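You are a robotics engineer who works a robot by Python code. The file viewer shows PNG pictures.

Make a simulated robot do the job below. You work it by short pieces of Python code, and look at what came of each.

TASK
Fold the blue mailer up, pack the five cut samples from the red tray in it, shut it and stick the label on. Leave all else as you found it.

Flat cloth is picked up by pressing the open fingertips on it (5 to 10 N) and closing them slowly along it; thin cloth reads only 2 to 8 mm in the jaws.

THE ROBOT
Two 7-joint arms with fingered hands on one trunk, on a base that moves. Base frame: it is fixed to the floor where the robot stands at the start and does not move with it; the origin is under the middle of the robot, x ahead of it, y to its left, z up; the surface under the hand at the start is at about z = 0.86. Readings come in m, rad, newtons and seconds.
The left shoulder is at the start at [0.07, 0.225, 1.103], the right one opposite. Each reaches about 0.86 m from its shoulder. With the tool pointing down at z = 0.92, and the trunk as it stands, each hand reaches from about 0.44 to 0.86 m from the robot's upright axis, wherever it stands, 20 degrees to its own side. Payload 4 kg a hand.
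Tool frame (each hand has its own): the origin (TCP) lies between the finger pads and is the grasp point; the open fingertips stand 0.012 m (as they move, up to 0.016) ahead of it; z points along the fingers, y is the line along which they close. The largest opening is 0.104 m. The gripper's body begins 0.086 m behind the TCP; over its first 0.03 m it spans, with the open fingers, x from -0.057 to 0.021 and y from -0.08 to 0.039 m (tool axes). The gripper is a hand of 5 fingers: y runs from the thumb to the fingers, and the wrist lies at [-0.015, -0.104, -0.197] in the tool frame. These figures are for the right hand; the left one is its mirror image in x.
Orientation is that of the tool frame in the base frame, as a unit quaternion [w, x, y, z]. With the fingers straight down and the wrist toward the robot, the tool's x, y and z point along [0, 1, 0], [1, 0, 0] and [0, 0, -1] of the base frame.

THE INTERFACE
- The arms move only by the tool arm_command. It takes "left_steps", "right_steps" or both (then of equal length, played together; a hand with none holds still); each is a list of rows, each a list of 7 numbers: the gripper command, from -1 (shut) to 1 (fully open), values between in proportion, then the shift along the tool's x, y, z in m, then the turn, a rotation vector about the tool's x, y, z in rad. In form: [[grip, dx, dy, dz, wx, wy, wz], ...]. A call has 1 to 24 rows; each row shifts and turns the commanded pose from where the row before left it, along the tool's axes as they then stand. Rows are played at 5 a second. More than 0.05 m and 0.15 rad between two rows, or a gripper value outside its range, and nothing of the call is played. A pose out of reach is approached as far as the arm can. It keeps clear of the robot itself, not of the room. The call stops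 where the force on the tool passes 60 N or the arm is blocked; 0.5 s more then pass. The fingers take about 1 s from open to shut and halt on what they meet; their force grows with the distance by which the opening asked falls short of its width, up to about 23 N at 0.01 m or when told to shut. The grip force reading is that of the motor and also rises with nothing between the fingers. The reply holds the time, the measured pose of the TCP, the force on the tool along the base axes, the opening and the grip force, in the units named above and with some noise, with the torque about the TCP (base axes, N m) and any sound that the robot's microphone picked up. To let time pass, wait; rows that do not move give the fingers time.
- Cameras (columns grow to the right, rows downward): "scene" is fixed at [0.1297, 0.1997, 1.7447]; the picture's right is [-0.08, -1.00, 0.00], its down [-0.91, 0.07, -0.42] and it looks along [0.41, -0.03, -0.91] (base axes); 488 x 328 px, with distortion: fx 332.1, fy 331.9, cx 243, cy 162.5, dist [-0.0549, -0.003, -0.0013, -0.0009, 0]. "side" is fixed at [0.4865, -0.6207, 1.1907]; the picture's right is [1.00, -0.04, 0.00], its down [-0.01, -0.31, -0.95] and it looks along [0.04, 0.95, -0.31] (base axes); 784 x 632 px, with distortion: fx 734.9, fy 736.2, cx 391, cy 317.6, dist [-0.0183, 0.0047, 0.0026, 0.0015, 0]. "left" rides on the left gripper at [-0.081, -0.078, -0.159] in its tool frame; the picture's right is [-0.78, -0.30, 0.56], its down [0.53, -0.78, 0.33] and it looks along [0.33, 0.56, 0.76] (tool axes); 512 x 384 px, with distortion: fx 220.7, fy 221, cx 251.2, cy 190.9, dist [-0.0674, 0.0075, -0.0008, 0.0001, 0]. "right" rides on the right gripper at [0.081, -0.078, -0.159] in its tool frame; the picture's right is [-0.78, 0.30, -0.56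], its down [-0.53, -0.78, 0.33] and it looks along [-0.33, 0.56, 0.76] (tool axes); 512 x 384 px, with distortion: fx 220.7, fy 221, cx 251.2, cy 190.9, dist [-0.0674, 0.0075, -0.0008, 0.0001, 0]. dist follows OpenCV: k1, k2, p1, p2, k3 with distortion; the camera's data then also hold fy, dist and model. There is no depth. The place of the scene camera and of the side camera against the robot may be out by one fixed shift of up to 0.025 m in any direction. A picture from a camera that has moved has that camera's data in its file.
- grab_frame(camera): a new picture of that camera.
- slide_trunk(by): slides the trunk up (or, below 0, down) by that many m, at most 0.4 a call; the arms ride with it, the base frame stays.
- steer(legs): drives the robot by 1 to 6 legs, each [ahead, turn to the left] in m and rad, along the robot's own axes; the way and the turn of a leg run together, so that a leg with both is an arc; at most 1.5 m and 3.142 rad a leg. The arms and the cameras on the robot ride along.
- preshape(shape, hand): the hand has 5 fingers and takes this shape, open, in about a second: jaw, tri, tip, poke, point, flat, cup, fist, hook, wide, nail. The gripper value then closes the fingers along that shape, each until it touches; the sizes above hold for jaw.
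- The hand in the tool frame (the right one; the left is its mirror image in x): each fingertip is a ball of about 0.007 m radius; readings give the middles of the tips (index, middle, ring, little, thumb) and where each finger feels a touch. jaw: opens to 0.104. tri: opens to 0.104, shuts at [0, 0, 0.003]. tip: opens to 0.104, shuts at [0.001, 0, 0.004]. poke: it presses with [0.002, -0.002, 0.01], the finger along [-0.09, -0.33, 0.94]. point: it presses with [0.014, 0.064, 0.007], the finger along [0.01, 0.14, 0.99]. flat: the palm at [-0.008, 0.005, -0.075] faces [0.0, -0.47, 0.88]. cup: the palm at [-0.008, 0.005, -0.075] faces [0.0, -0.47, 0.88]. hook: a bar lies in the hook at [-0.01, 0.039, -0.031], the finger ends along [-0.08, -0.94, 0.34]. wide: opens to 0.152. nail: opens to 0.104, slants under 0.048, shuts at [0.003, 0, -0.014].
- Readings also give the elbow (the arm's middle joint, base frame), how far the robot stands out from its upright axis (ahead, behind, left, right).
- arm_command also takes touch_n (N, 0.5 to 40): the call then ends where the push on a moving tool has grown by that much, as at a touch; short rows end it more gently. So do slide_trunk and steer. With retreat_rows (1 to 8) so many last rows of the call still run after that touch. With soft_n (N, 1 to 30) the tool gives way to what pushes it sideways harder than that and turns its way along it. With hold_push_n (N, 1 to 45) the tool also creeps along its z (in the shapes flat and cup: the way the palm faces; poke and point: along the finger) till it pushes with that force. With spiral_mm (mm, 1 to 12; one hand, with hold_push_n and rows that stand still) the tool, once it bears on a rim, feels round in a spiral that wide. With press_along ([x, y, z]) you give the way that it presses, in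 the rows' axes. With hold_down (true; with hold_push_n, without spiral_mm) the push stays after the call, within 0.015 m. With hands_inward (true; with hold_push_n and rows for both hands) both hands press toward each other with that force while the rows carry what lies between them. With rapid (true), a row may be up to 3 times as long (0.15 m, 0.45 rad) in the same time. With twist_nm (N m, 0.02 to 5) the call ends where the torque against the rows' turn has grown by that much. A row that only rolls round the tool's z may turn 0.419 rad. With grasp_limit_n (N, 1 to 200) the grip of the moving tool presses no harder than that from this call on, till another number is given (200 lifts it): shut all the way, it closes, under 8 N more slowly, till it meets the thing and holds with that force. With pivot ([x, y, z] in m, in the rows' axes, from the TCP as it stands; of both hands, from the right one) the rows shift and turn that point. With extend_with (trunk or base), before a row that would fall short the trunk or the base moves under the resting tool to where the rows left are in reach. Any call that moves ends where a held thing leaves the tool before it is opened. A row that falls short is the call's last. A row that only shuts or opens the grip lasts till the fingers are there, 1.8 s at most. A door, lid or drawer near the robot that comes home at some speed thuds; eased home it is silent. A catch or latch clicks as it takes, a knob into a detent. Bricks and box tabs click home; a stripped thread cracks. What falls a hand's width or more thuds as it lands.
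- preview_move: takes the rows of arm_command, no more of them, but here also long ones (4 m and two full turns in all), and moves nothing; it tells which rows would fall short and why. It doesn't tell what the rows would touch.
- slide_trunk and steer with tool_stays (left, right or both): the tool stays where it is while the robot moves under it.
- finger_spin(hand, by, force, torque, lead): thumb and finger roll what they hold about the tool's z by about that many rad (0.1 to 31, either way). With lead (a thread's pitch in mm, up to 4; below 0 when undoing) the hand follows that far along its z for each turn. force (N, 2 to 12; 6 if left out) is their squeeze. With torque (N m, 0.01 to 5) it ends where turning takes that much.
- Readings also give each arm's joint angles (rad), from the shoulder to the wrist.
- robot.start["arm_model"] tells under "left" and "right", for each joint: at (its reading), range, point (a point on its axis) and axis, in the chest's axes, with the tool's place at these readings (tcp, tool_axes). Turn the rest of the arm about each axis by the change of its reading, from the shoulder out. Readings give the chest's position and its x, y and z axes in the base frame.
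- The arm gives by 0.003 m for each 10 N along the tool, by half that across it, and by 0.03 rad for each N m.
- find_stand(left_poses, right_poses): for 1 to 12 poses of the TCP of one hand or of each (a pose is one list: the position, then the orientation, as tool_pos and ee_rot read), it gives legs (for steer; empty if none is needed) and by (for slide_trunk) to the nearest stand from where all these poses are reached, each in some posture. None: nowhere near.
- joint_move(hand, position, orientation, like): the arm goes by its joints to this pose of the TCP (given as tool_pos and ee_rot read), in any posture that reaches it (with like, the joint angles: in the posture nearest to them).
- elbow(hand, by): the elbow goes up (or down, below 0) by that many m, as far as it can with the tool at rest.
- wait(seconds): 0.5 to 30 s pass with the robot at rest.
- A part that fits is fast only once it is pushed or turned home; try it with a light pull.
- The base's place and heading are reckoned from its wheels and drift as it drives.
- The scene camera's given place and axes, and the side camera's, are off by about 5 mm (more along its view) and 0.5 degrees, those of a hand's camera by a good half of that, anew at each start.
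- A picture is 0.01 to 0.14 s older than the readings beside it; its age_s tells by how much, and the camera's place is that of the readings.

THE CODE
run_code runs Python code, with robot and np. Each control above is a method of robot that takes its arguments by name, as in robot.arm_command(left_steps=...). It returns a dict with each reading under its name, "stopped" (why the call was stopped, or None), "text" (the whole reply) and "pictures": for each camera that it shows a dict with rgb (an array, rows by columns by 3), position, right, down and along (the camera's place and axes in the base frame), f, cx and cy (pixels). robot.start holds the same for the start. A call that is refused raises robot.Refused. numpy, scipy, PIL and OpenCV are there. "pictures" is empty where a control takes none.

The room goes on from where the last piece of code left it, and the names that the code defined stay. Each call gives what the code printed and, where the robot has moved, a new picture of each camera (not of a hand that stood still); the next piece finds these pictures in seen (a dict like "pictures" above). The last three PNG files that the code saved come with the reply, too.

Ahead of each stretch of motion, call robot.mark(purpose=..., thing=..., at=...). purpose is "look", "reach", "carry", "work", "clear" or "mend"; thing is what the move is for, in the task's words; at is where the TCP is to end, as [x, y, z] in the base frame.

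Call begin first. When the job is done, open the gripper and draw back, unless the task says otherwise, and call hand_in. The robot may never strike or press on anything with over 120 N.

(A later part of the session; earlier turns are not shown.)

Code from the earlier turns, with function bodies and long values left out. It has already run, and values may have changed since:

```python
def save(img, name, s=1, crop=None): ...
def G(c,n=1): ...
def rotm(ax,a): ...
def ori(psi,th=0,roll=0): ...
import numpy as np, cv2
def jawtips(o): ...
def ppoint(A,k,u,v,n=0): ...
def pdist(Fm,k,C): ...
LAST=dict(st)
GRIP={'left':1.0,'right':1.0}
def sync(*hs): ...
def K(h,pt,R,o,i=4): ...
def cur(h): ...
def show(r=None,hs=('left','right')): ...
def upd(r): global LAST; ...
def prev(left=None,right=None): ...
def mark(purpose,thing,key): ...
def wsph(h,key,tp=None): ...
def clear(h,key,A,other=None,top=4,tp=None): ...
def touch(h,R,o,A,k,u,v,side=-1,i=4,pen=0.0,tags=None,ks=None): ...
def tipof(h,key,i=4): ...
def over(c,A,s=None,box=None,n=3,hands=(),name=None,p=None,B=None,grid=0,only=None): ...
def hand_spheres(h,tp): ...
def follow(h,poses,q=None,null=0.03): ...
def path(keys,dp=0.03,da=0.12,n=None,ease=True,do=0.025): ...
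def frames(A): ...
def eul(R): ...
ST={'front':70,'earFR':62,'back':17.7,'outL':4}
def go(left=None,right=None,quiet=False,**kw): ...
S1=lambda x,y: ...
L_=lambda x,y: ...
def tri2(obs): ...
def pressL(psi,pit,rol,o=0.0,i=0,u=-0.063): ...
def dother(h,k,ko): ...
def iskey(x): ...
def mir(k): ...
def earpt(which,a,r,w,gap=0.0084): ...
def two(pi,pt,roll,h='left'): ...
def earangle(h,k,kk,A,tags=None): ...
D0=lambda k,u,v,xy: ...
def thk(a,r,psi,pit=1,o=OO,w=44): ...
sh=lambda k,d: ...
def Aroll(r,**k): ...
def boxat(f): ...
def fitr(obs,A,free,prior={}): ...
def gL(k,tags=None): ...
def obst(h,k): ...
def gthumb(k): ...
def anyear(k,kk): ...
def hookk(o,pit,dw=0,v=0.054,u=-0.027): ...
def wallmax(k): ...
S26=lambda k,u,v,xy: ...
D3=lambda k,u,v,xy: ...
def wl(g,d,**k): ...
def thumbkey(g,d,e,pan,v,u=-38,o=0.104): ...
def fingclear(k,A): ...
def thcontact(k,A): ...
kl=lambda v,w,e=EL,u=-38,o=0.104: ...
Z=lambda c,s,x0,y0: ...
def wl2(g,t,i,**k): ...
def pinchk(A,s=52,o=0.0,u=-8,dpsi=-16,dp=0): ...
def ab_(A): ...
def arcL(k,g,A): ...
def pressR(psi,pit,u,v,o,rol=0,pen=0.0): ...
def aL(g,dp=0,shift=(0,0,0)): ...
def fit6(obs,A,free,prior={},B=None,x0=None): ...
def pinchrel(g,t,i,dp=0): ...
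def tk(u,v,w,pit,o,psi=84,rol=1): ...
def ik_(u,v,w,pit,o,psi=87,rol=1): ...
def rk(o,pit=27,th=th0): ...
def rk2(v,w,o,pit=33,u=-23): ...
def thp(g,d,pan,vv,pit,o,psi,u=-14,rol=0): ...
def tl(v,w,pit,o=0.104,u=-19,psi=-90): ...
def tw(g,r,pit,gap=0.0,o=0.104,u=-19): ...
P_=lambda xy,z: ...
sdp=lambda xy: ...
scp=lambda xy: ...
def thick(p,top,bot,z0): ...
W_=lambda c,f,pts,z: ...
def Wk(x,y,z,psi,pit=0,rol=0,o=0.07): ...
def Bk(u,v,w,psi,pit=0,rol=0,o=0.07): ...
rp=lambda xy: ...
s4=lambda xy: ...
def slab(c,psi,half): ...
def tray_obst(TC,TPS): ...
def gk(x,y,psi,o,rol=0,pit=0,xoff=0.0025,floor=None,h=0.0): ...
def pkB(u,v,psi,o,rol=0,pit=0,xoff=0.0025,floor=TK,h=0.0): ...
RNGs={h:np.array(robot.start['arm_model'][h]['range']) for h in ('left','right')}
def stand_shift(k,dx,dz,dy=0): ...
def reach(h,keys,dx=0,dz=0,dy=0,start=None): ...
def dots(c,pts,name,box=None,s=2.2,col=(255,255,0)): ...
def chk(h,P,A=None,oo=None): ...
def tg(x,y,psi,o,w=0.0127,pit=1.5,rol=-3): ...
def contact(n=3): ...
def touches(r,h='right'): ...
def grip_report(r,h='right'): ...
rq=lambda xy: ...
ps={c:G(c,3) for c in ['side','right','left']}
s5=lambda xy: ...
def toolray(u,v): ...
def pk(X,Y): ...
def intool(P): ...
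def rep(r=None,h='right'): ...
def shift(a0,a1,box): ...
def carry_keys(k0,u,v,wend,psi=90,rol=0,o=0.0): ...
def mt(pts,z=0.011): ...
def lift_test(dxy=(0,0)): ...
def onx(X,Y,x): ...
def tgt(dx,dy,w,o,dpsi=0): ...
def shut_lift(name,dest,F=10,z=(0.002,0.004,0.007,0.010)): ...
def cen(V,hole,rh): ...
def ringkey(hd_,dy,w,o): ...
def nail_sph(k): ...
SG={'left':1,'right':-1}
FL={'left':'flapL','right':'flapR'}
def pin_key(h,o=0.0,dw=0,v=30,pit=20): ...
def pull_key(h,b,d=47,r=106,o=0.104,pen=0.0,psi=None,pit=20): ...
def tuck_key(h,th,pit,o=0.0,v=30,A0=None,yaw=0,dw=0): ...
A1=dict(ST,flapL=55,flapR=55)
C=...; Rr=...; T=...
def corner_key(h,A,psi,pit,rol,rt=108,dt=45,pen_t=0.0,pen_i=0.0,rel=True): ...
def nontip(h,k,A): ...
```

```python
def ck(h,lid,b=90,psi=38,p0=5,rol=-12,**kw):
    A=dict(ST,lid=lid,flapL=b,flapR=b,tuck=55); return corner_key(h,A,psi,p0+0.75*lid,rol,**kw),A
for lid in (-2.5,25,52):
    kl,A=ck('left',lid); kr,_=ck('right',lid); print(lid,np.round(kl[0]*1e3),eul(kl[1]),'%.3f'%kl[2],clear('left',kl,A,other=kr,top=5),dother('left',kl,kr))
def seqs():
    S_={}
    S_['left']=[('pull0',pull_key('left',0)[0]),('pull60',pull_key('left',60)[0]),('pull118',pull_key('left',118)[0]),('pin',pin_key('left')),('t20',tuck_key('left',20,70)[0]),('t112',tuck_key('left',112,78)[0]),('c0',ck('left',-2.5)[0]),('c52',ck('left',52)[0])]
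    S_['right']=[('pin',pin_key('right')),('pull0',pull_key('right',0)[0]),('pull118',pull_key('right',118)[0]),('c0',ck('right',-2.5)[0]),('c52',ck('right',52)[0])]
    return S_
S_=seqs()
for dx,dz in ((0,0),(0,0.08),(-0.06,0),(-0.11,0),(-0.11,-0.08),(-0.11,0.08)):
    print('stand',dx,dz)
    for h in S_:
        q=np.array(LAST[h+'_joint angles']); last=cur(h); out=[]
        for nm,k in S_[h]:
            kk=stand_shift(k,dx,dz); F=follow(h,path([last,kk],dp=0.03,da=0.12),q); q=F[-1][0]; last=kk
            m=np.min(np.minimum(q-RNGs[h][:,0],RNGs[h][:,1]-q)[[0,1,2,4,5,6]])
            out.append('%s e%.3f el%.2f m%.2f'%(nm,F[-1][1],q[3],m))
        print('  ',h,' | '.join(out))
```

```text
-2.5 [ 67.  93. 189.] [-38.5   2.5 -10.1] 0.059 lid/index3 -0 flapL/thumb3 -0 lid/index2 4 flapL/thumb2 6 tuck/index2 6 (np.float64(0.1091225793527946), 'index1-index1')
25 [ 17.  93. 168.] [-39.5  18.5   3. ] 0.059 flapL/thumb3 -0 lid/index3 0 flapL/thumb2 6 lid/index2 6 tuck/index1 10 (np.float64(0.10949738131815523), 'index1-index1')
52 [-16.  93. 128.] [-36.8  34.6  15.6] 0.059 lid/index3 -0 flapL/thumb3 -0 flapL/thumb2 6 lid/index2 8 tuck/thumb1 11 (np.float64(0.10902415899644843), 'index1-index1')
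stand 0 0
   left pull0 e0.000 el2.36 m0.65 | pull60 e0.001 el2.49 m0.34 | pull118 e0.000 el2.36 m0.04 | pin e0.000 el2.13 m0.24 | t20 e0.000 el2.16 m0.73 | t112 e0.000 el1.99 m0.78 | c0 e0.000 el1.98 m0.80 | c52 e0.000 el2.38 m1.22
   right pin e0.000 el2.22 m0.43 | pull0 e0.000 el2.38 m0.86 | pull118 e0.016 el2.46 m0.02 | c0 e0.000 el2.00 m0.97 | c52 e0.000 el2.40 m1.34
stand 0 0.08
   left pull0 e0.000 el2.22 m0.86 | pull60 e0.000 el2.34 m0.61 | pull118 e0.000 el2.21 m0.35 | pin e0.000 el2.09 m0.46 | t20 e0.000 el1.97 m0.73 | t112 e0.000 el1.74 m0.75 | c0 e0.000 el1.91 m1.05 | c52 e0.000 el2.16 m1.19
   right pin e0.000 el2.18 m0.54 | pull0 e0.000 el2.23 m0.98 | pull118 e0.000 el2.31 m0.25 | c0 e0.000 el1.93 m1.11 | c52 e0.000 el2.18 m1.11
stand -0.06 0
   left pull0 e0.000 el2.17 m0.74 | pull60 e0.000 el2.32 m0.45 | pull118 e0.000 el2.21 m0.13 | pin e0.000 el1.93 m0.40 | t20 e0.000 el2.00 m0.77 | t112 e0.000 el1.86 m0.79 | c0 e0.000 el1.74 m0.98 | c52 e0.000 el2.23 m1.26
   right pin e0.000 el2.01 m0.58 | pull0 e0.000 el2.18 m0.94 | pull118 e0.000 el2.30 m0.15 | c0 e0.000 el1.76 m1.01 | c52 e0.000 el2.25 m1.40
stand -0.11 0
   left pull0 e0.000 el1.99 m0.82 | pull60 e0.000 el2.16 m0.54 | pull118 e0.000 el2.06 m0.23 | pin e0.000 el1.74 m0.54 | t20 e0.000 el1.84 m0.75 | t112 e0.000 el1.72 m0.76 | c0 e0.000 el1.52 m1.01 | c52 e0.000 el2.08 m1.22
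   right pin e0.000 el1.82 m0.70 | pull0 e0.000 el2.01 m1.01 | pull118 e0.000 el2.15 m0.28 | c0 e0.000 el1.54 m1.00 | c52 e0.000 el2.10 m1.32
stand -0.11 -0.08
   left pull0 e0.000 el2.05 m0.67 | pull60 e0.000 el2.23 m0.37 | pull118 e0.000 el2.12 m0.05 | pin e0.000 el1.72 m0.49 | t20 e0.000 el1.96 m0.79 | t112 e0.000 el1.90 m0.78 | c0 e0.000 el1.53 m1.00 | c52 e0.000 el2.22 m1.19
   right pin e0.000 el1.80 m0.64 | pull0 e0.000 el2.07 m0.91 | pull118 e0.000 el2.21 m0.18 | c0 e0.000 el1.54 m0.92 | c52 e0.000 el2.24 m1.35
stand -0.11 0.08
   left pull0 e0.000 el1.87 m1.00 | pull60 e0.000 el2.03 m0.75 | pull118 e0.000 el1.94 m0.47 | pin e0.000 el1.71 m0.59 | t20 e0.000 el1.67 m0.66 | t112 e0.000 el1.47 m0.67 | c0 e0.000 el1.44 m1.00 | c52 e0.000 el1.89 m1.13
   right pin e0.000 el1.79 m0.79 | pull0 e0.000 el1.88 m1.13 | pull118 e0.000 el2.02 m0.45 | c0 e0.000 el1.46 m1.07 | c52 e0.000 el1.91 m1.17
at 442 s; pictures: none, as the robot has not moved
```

```python
mark('clear','ring sample',Bk(-5,21,106,90))
r=go(right=[Bk(-5,21,19,90,0,0,0.058),Bk(-5,21,26,90,0,0,0.058)],quiet=True); rep()
r=upd(robot.slide_trunk(by=0.08)); sync('left','right'); show(r)
for c in ('side','scene','right'): ps[c]=G(c,3)
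save(over('side',ST,p=ps['side'],box=(180,100,520,540),s=2.4),'a.png')
save(over('scene',ST,p=ps['scene'],box=(215,80,400,230),s=6),'b.png')
```

```text
TCP [-6.4 22.9 26. ] open 0.0568 ff 0.0 F [-0.3, 1.1, 0.5] mean None None
  i tip [ 1.3 34.5 -5.6] w31.5
  t tip [ -0.8 -35.5  -7.7] w33.8
t 444.7 stopped: None
left tcp [-36.6 196.5 252.3] err [0. 0. 0.] rot err 0.000 F [-0.3 -0.1 -0.4] open 0.0447 ff 0.0 
    thumb [-54.2 217.3 241.8] index [-22.1 170.3 255.6] q [ 0.6   1.35 -0.91  2.4   1.07 -0.61  0.2 ] elbow [0.07 0.56 1.3 ]
right tcp [ -5.1  22.2 105.3] err [0. 0. 0.] rot err 0.000 F [-0.1 -0.3  0.2] open 0.0578 ff 0.0 
    thumb [ -5.  -15.2 112. ] index [ -5.2  57.7 112.2] q [ 1.13  0.57 -1.64  1.74  1.43 -0.74 -0.48] elbow [ 0.37 -0.35  1.24]
   | stops so far: 1, the hardest at 60 N
at 445 s; pictures: scene, right, left, side, a.png, b.png
```

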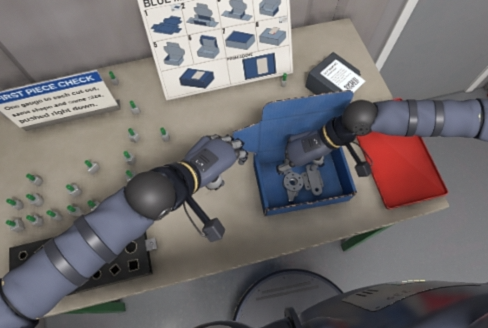

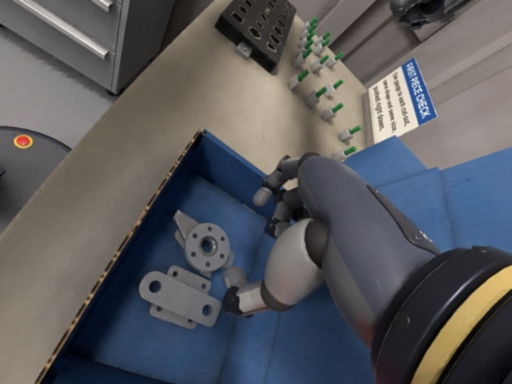

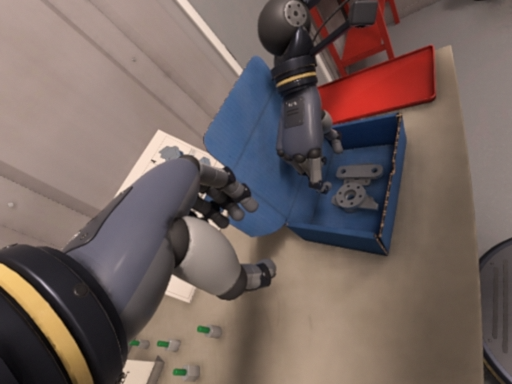

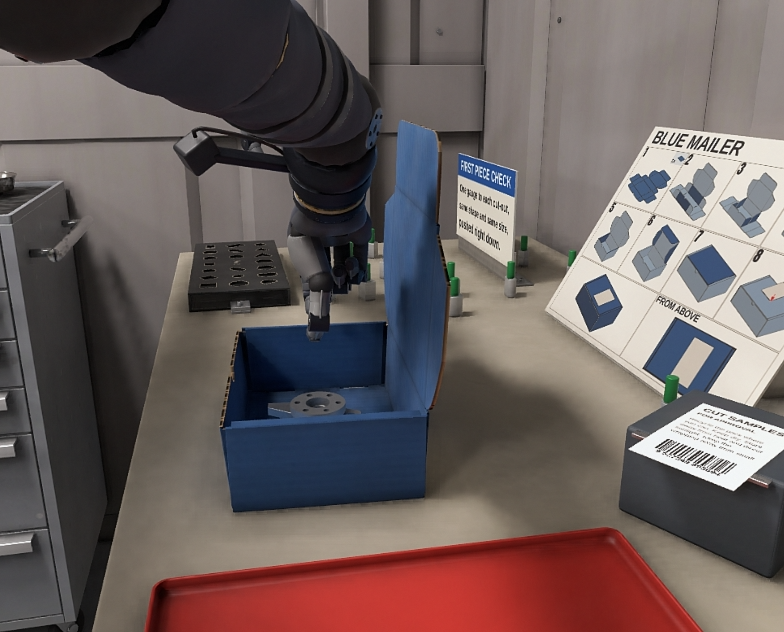

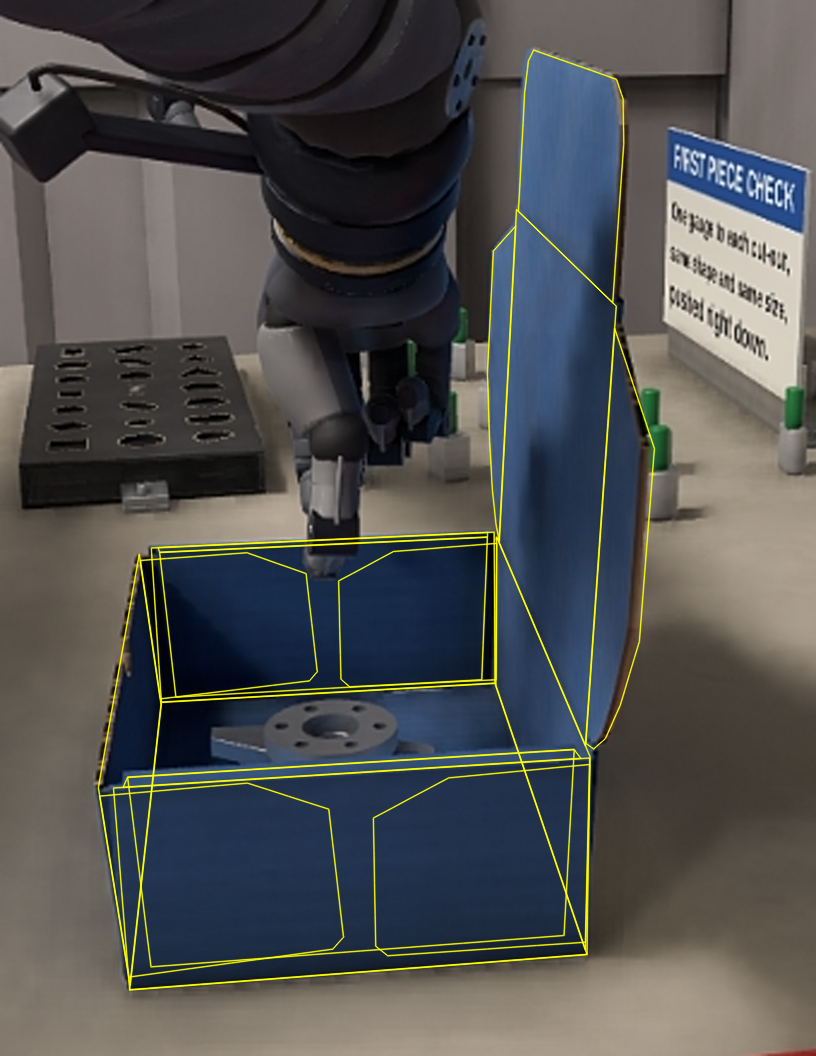

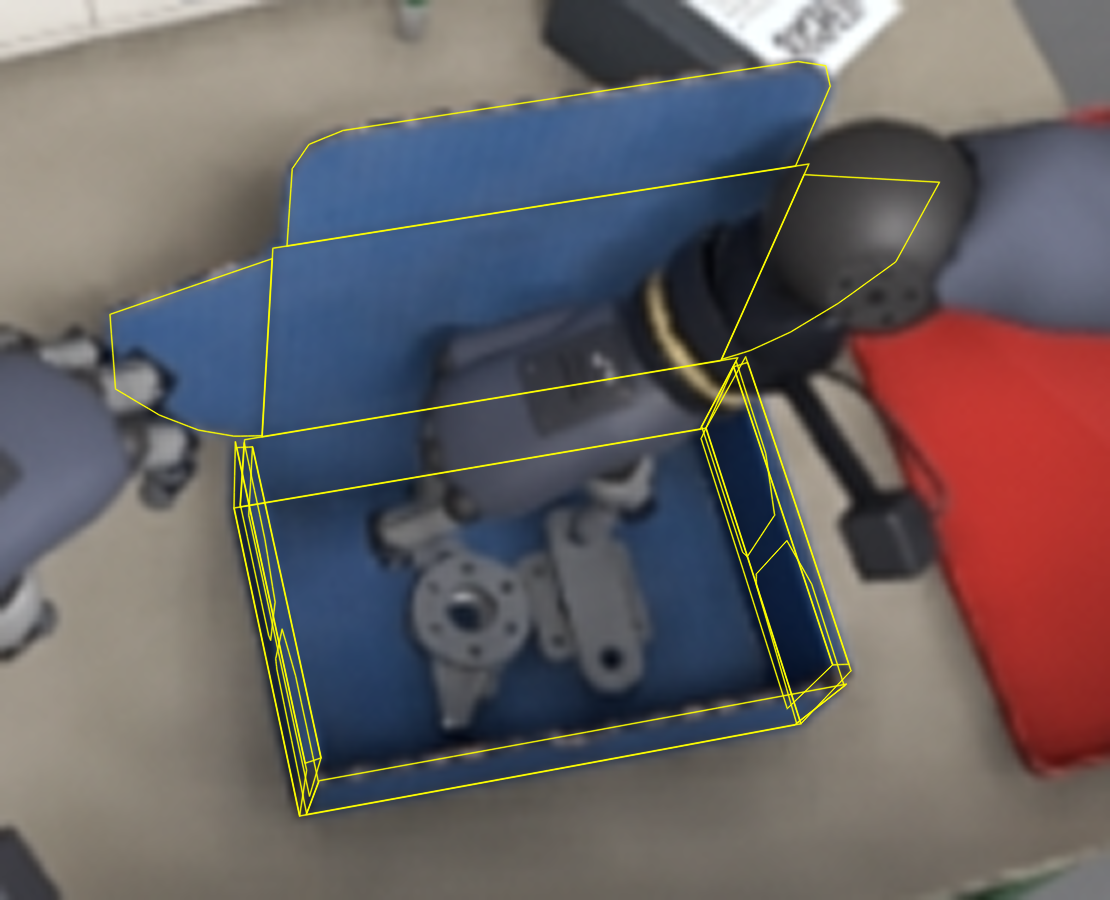

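```python
def pull_key(h,b,d=47,r=109,o=0.104,pen=0.0,pit=14,A0=None):
    A=dict(A0 or ST); A[FL[h]]=b; psi=SG[h]*np.interp(b,[0,60,120],[-16,-10,-4])
    return touch(h,ori(psi,pit,0),o,A,FL[h],150+r,SG[h]*(107+d),side=-1,i=0,pen=pen),A
kp=pin_key('right',0.036); kl0=sh(pull_key('left',0)[0],(7,0,0))
k0=cur('right'); k0=(k0[0],k0[1],0.104)
KR=[k0,Bk(-14,8,190,70,6,0,0.06),Bk(-6,-16,286,38,14,0,0.04),Bk(44,-28,316,18,18,0,0.036),sh(kp,(-2,0,32)),kp]
KL=[cur('left'),Bk(0,186,240,-32,14,0,0.08),sh(kl0,(-3,3,52)),kl0]
PR=path(KR,dp=0.03,da=0.12); n=len(PR); PL=[cur('left')]*(n-9)+path(KL,n=9)
print(n,np.round(kl0[0]*1e3))
for a,b in zip(PL,PR): print(np.round(b[0]*1e3),clear('right',b,ST,other=a,top=2),'|',np.round(a[0]*1e3),clear('left',a,ST,top=2))
```

```text
15 [ 55. 176. 171.]
[ -7.  20. 119.] lid/palm 31 tuck/palm 33 | [-37. 196. 252.] flapL/ring3 94 flapL/ring2 103
[-11.  16. 147.] lid/little1 34 lid/little3 35 | [-37. 196. 252.] flapL/ring3 94 flapL/ring2 103
[-13.  11. 173.] tuck/little1 35 lid/little1 35 | [-37. 196. 252.] flapL/ring3 94 flapL/ring2 103
[-14.   7. 197.] tuck/little1 35 lid/little2 36 | [-37. 196. 252.] flapL/ring3 94 flapL/ring2 103
[-13.   2. 219.] tuck/little1 35 tuck/little3 36 | [-37. 196. 252.] flapL/ring3 94 flapL/ring2 103
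[-12.  -3. 240.] tuck/little2 36 tuck/little3 37 | [-37. 196. 252.] flapL/ring3 94 flapL/ring2 103
[-10.  -8. 259.] tuck/little2 37 tuck/little3 37 | [-32. 195. 251.] flapL/ring3 88 flapL/ring2 98
[ -8. -13. 276.] tuck/little2 41 tuck/little3 41 | [-22. 191. 247.] flapL/ring3 75 flapL/middle2 86
[ -4. -17. 290.] tuck/little3 43 tuck/ring2 45 | [ -9. 188. 243.] flapL/middle3 62 flapL/middle2 73
[  7. -22. 303.] tuck/ring3 40 tuck/ring2 44 | [  6. 185. 238.] flapL/middle3 46 lid/index3 57
[ 26. -26. 313.] tuck/ring3 30 tuck/middle2 41 | [ 24. 183. 235.] flapL/index3 36 lid/index3 46
[ 49. -28. 316.] tuck/middle3 21 tuck/middle2 37 | [ 43. 180. 229.] flapL/index3 33 flapL/index2 46
[ 77. -30. 309.] tuck/index3 19 tuck/index2 35 | [ 53. 177. 209.] flapL/index3 22 flapL/index2 30
[ 88. -30. 285.] tuck/index3 14 tuck/index2 21 | [ 55. 176. 184.] flapL/index2 12 flapL/index3 12
[ 88. -30. 271.] tuck/thumb3 13 tuck/index2 16 | [ 55. 176. 171.] flapL/index2 6 flapL/index3 10
at 445 s; pictures: none, as the robot has not moved
```

```python
print([ (b,np.round(dother('left',pull_key('left',b)[0],kp)[0]*1e3)) for b in (60,90,120)])
mark('reach','mailer lid',kp)
r=upd(robot.preshape(shape='jaw',hand='right')); GRIP['right']=1.0; sync('right')
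KR[0]=cur('right'); PR=path(KR,dp=0.03,da=0.12); n=len(PR); PL=[cur('left')]*(n-9)+path(KL,n=9)
prev(left=PL,right=PR)
r=go(left=PL,right=PR,grasp_limit_n=200)
for c in ('side','scene','left','right'): ps[c]=G(c,2)
save(over('side',ST,p=ps['side'],box=(180,0,520,440),s=2.4,hands=('left','right')),'a.png')
```

```text
[(60, np.float64(91.0)), (90, np.float64(85.0)), (120, np.float64(78.0))]
every row is in reach
left fingertips at the last pose, as now bent (base frame): [[0.5, 0.193, 1.036], [0.504, 0.209, 1.036], [0.506, 0.226, 1.039], [0.508, 0.24, 1.052], [0.445, 0.209, 1.023]]
right fingertips at the last pose, as now bent (base frame): [[0.576, 0.023, 1.147], [0.58, 0.007, 1.147], [0.581, -0.011, 1.149], [0.579, -0.028, 1.164], [0.473, -0.011, 1.11]]
t 449.2 stopped: None
left tcp [ 53.  175.8 172.9] err [-1.7  0.   2. ] rot err 0.003 F [-0.  -0.2 -0.8] open 0.099 ff 0.0 
    thumb [ -1.4 190.  157.2] index [105.9 154.  184. ] q [ 0.47  0.86 -0.9   2.19  0.24 -1.08  0.89] elbow [0.13 0.48 1.17]
right tcp [ 86.6 -28.1 270.6] err [-1.4  1.9 -0.5] rot err 0.005 F [ 0.1 -0.8  0. ] open 0.0363 ff 0.1 
    thumb [ 63.7 -31.8 259.2] index [109.7 -18.3 275.4] q [ 1.04  0.62 -1.31  2.19  0.23 -1.45  1.27] elbow [ 0.36 -0.36  1.23]
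   | left joints allow a turn about the tool's z of: [4.189, -1.571]
   | right joints allow a turn about the tool's z of: [0.698, -4.363]
   | stops so far: 1, the hardest at 60 N
at 449 s; pictures: scene, right, left, side, a.png
```

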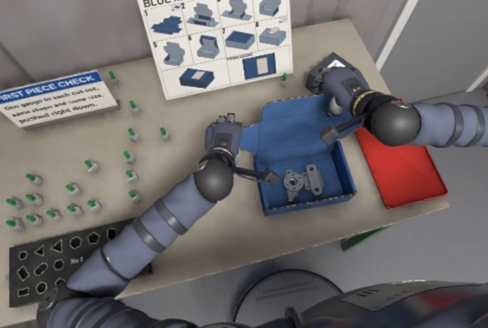

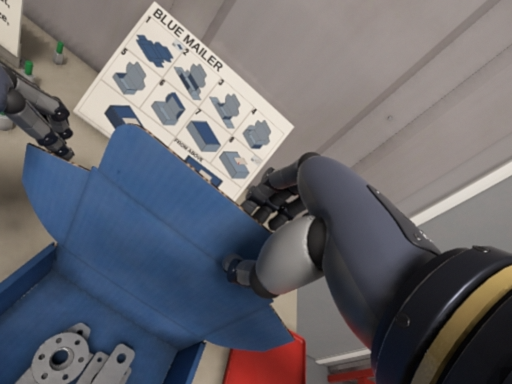

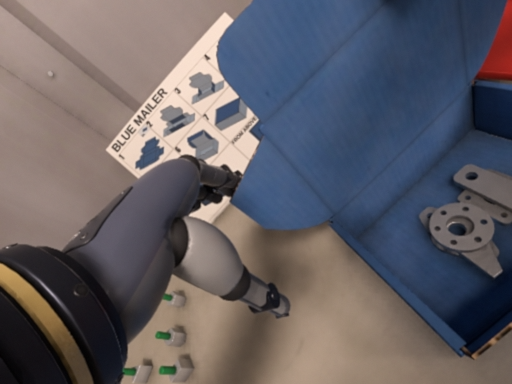

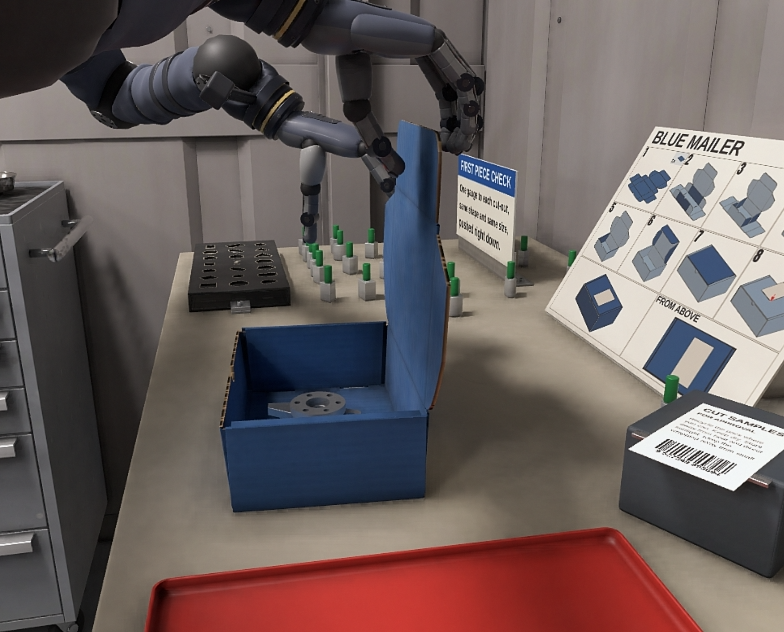

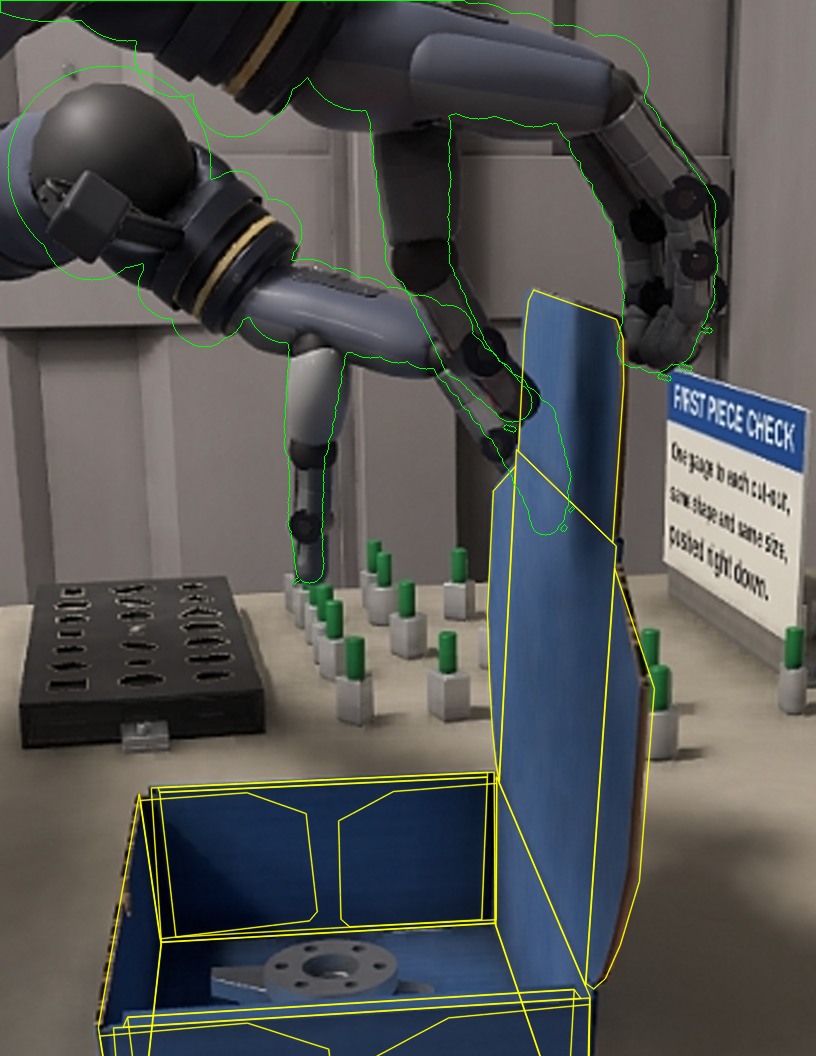

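```python
k=cur('right'); k=(k[0],k[1],0.0)
r=go(right=[k]*2,grasp_limit_n=18,quiet=True); rep()
mark('work','mailer lid',sh(k,(0,0,-4)))
r=go(right=[sh(k,(0,0,-2)),sh(k,(0,0,-4)),sh(k,(0,0,-4))]); rep()
for c in ('side',): ps[c]=G(c,2)
save(over('side',ST,p=ps['side'],box=(180,0,520,540),s=2.0),'a.png')
```

```text
TCP [ 85.4 -27.8 271.1] open 0.0 ff 18.1 F [-0.4, 0.3, -1.2] mean [-0.44, -0.18, 0.07] None
  i tip [5.3 5.  2.5] w270.5 touch [6.1 2.5 1.7] w270.4 ang 2 r2.7
  m tip [-10.5   3.    3.5] w268.8 touch [-11.7  -1.7   1.6] w269.0 ang -2 r5.2
  r tip [-27.1   0.3   0.7] w270.5 touch [-26.1  -2.8  -1.3] w271.4 ang -12 r3.8
  l tip [-42.7   2.8 -12.2] w283.5 touch [-41.2  -2.1 -14.8] w284.3 ang -8 r5.7
  t tip [-0.2 -8.2  2.4] w266.1 touch [-0.8 -3.8  3.6] w266.4 ang -5 r4.6
t 453.2 stopped: None
right tcp [ 86.  -29.  269.7] err [-2.   1.   2.6] rot err 0.006 F [-1.3 -0.1  1.4] open 0.0 ff 17.8 
    thumb [ 79.2 -30.4 264.6] index [ 90.5 -22.8 269.1] q [ 1.04  0.63 -1.31  2.19  0.23 -1.44  1.26] elbow [ 0.35 -0.36  1.23]
   | right_touch: [[0.0063, 0.0022, 0.0014], [-0.0105, -0.0011, 0.0014], [-0.0265, -0.0034, -0.0007], [-0.0424, -0.002, -0.0139], [-0.0014, -0.0046, 0.0034]]
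   | right joints allow a turn about the tool's z of: [0.698, -4.363]
   | stops so far: 1, the hardest at 60 N
TCP [ 86.  -29.  269.7] open 0.0 ff 17.8 F [-1.3, -0.2, 1.4] mean None None
  i tip [5.3 5.  2.5] w269.1 touch [6.3 2.2 1.4] w269.1 ang -1 r3.2
  m tip [-10.5   3.    3.5] w267.4 touch [-10.5  -1.1   1.4] w268.0 ang -7 r4.6
  r tip [-27.1   0.3   0.7] w269.1 touch [-26.5  -3.4  -0.7] w269.2 ang -1 r4.0
  l tip [-44.3   2.9 -11.9] w281.8 touch [-42.4  -2.  -13.9] w282.0 ang -2 r5.6
  t tip [-0.2 -8.2  2.4] w264.6 touch [-1.4 -4.6  3.4] w264.9 ang -4 r3.9
at 453 s; pictures: scene, right, side, a.png
```

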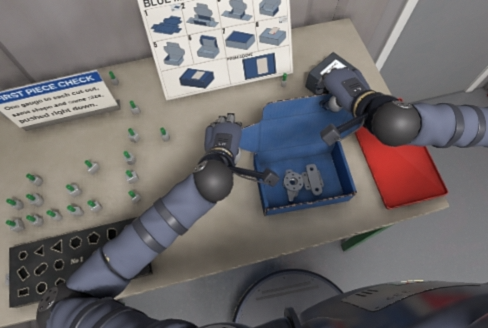

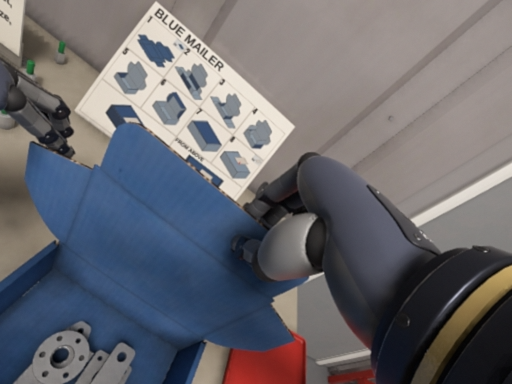

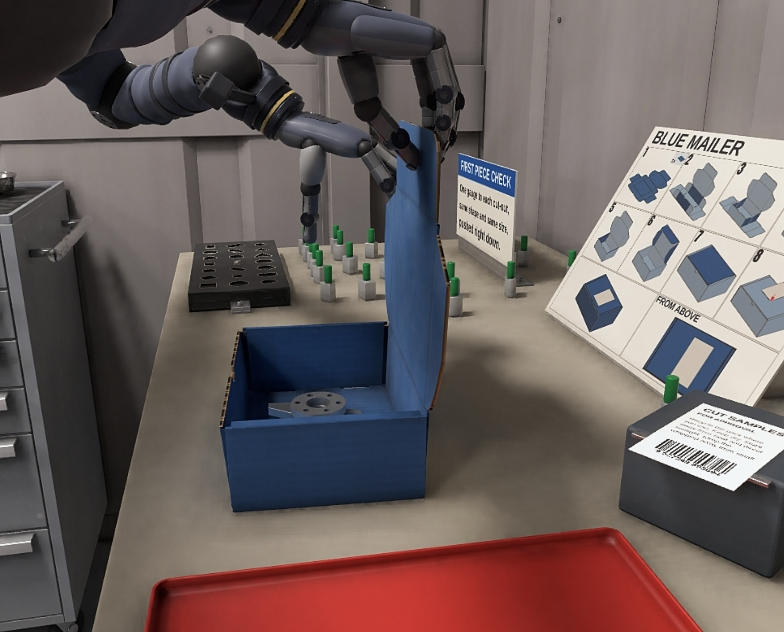

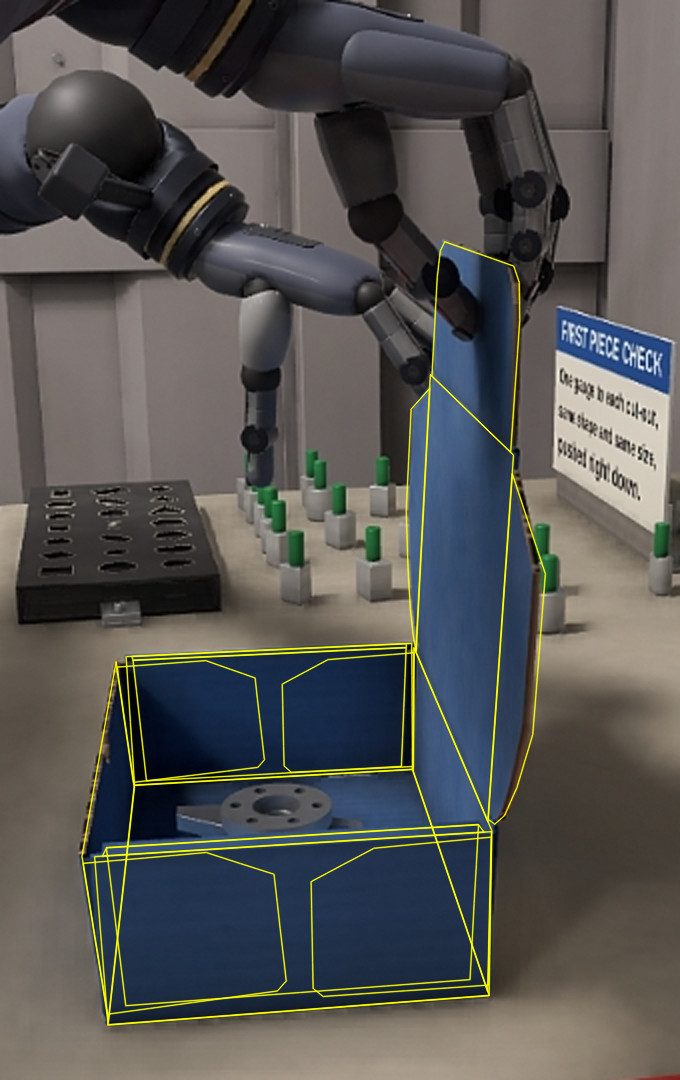

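```python
k=cur('right'); pa=[float(x) for x in k[1].T@np.array([0,0,-1.])]
r=go(right=[k]*3,hold_push_n=7,press_along=pa,hold_down=True,quiet=True); rep()
KP=[cur('left')]+[pull_key('left',b,pen=np.interp(b,[0,30],[0.001,0.003]))[0] for b in (0,15,30,45,60)]
P=path(KP,dp=0.012); print(len(P))
mark('work','mailer left flap',pull_key('left',116)[0])
r=go(left=P); rep(h='left'); print(r['right_contact_force'])
for c in ('side','scene'): ps[c]=G(c,2)
save(over('scene',dict(ST,flapL=60),p=ps['scene'],box=(200,80,400,230),s=5.5),'b.png')
save(over('side',dict(ST,flapL=60),p=ps['side'],box=(180,0,520,540),s=2.0),'a.png')
```

```text
TCP [ 86.1 -28.9 269.3] open 0.0 ff 17.9 F [0.3, 0.3, 7.4] mean [-0.48, 0.11, 4.9] None
  i tip [5.3 5.  2.5] w268.7 touch [5.4 2.1 2.3] w267.9 ang 16 r2.9
  m tip [-10.5   3.    3.5] w267.1 touch [-10.9  -1.4   2.2] w266.8 ang 4 r4.6
  r tip [-27.1   0.3   0.7] w268.8 touch [-26.6  -3.4  -0.4] w268.5 ang 4 r3.9
  l tip [-44.3   2.9 -11.9] w281.5 touch [-42.7  -2.  -14.5] w282.2 ang -7 r5.8
  t tip [-0.2 -8.2  2.4] w264.2 touch [-1.8 -3.7  3.7] w264.5 ang -4 r4.9
7
t 455.9 stopped: None
left tcp [-11.  156.2 177.6] err [-2.5  1.2  3.8] rot err 0.005 F [3.  1.4 0.7] open 0.0981 ff 0.0 
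    thumb [-66.7 164.2 161.9] index [ 42.9 141.  187.2] q [ 0.35  0.8  -0.95  2.38  0.   -1.33  1.03] elbow [0.12 0.47 1.14]
   | left_touch: [[-0.0131, 0.0472, -0.0094], -, -, -, -]
   | right_still pressing with: 7
   | right_touch: [[0.0058, 0.0013, 0.0026], [-0.0108, -0.0015, 0.0022], [-0.0257, -0.0031, -0.0006], [-0.0419, -0.0016, -0.013], [-0.001, -0.0029, 0.0045]]
   | left joints allow a turn about the tool's z of: [5.236, -1.396]
   | stops so far: 1, the hardest at 60 N
TCP [-11.  156.2 177.6] open 0.0981 ff 0.0 F [2.8, 1.7, 0.7] mean None None
  i tip [-5.8 56.4  4.2] w187.2 touch [-13.1  47.2  -9.4] w198.2 ang -38 r18.0
  t tip [ -1.5 -58.4   1.6] w161.9
[-1.0, -0.4, 6.9]
at 456 s; pictures: scene, left, side, b.png, a.png
```

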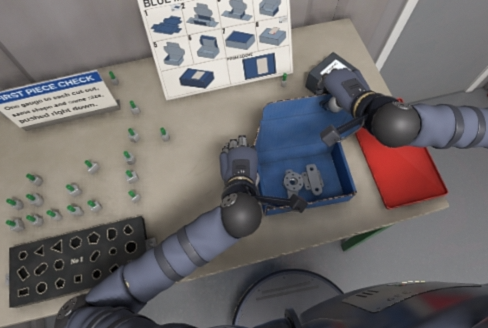

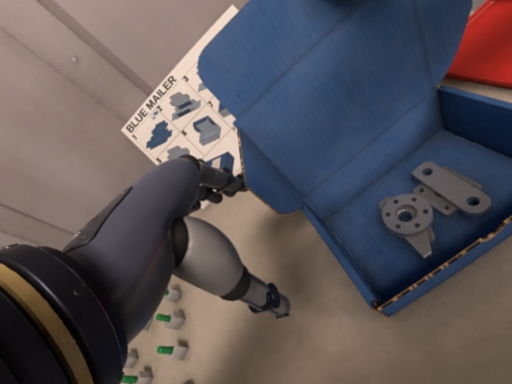

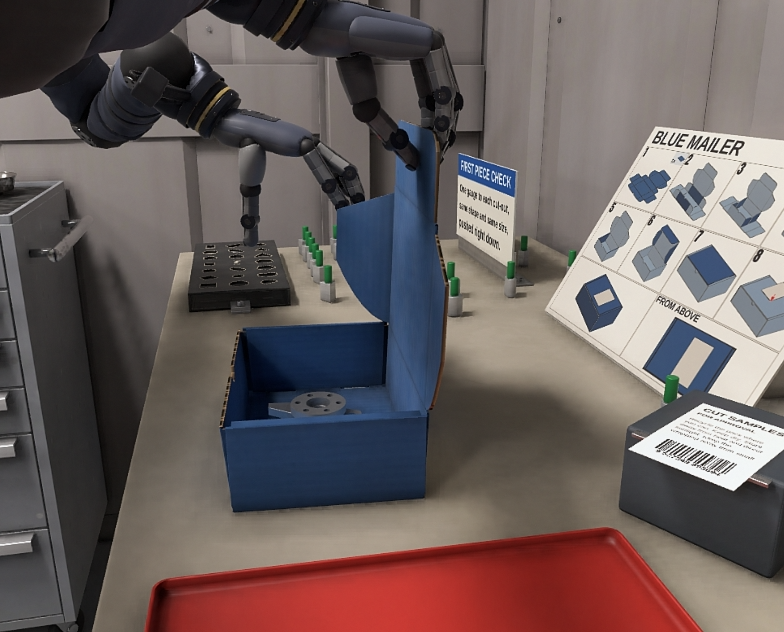

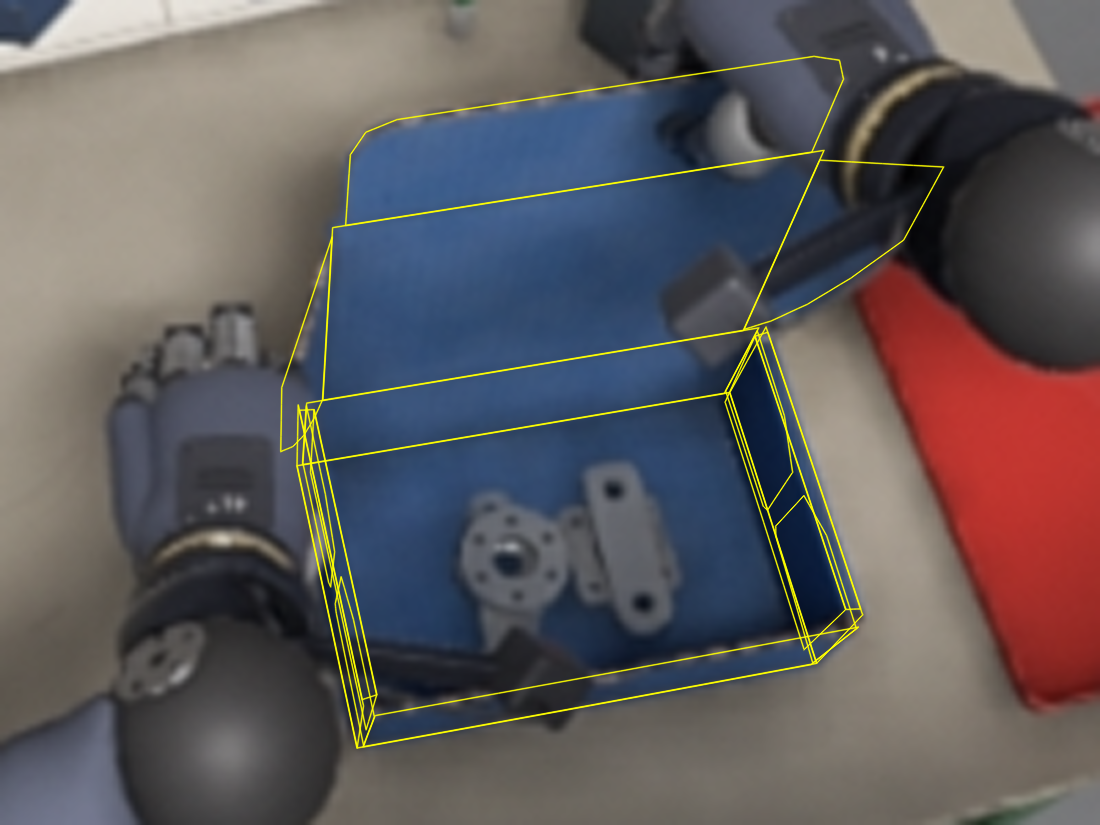

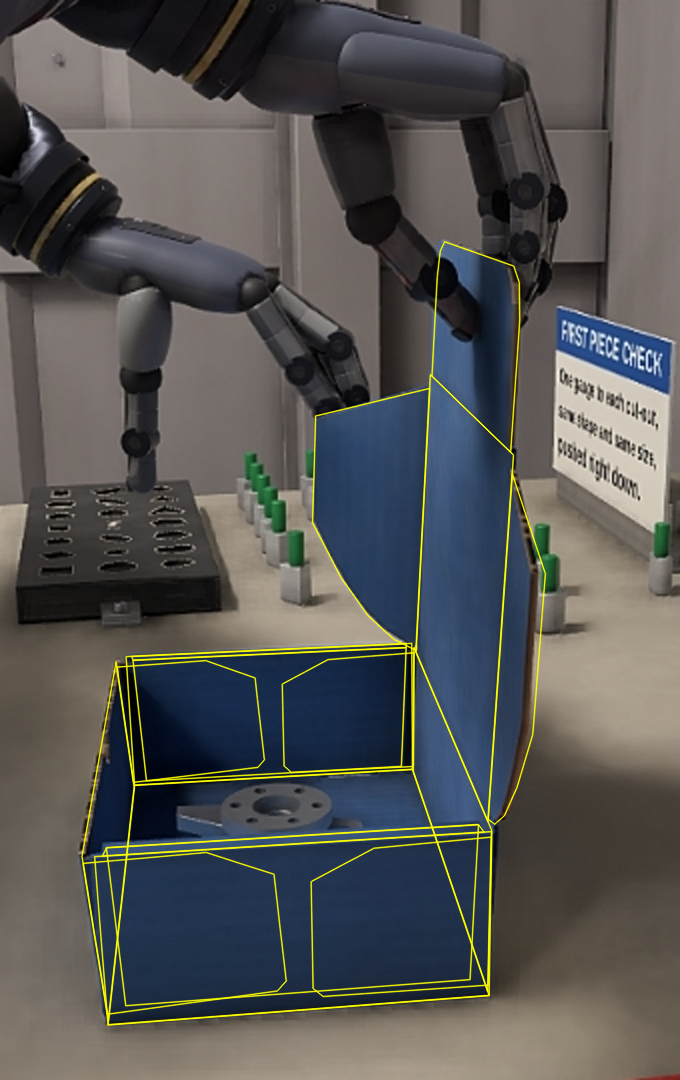

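```python
KP=[cur('left')]+[pull_key('left',b,d=45,pen=0.004)[0] for b in (75,90,105,116)]
P=path(KP,dp=0.012); print(len(P)); prev(left=P)
r=go(left=P); rep(h='left'); print(r['right_contact_force'])
for c in ('side','scene','left','right'): ps[c]=G(c,2)
save(over('right',dict(ST,flapL=116),p=ps['right'],box=(0,60,300,384),s=3.2),'b.png')
save(over('left',dict(ST,flapL=116),p=ps['left']),'a.png')
```

```text
6
every row is in reach
left fingertips at the last pose, as now bent (base frame): [[0.464, 0.118, 1.046], [0.467, 0.135, 1.047], [0.466, 0.151, 1.051], [0.457, 0.167, 1.066], [0.353, 0.121, 1.02]]
t 457.8 stopped: None
left tcp [-18.4 101.4 176.4] err [-2.1 -0.1  2.3] rot err 0.010 F [-0.1  2.   0.6] open 0.0961 ff 0.0 
    thumb [-74.5 105.  159.5] index [ 36.8  91.2 187.3] q [ 0.37  0.54 -1.05  2.33 -0.19 -1.57  1.06] elbow [0.14 0.4  1.1 ]
   | left_touch: [[-0.01, 0.0632, 0.008], -, -, -, -]
   | right_still pressing with: 7
   | right_touch: [[0.0072, 0.002, 0.0017], [-0.0112, 0.0, 0.0021], [-0.0265, -0.0028, -0.0011], [-0.0418, -0.0016, -0.0146], [-0.0006, -0.0031, 0.0038]]
   | left joints allow a turn about the tool's z of: [4.014, -1.047]
   | stops so far: 1, the hardest at 60 N
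TCP [-18.4 101.4 176.4] open 0.0961 ff 0.0 F [-0.3, 2.0, 0.6] mean None None
  i tip [-6.4 56.7  3.1] w187.3 touch [-10.   63.2   8. ] w184.2 ang 21 r8.9
  t tip [ -0.2 -58.7   2.6] w159.5
[0.1, 0.1, 7.0]
at 458 s; pictures: scene, left, side, b.png, a.png
```

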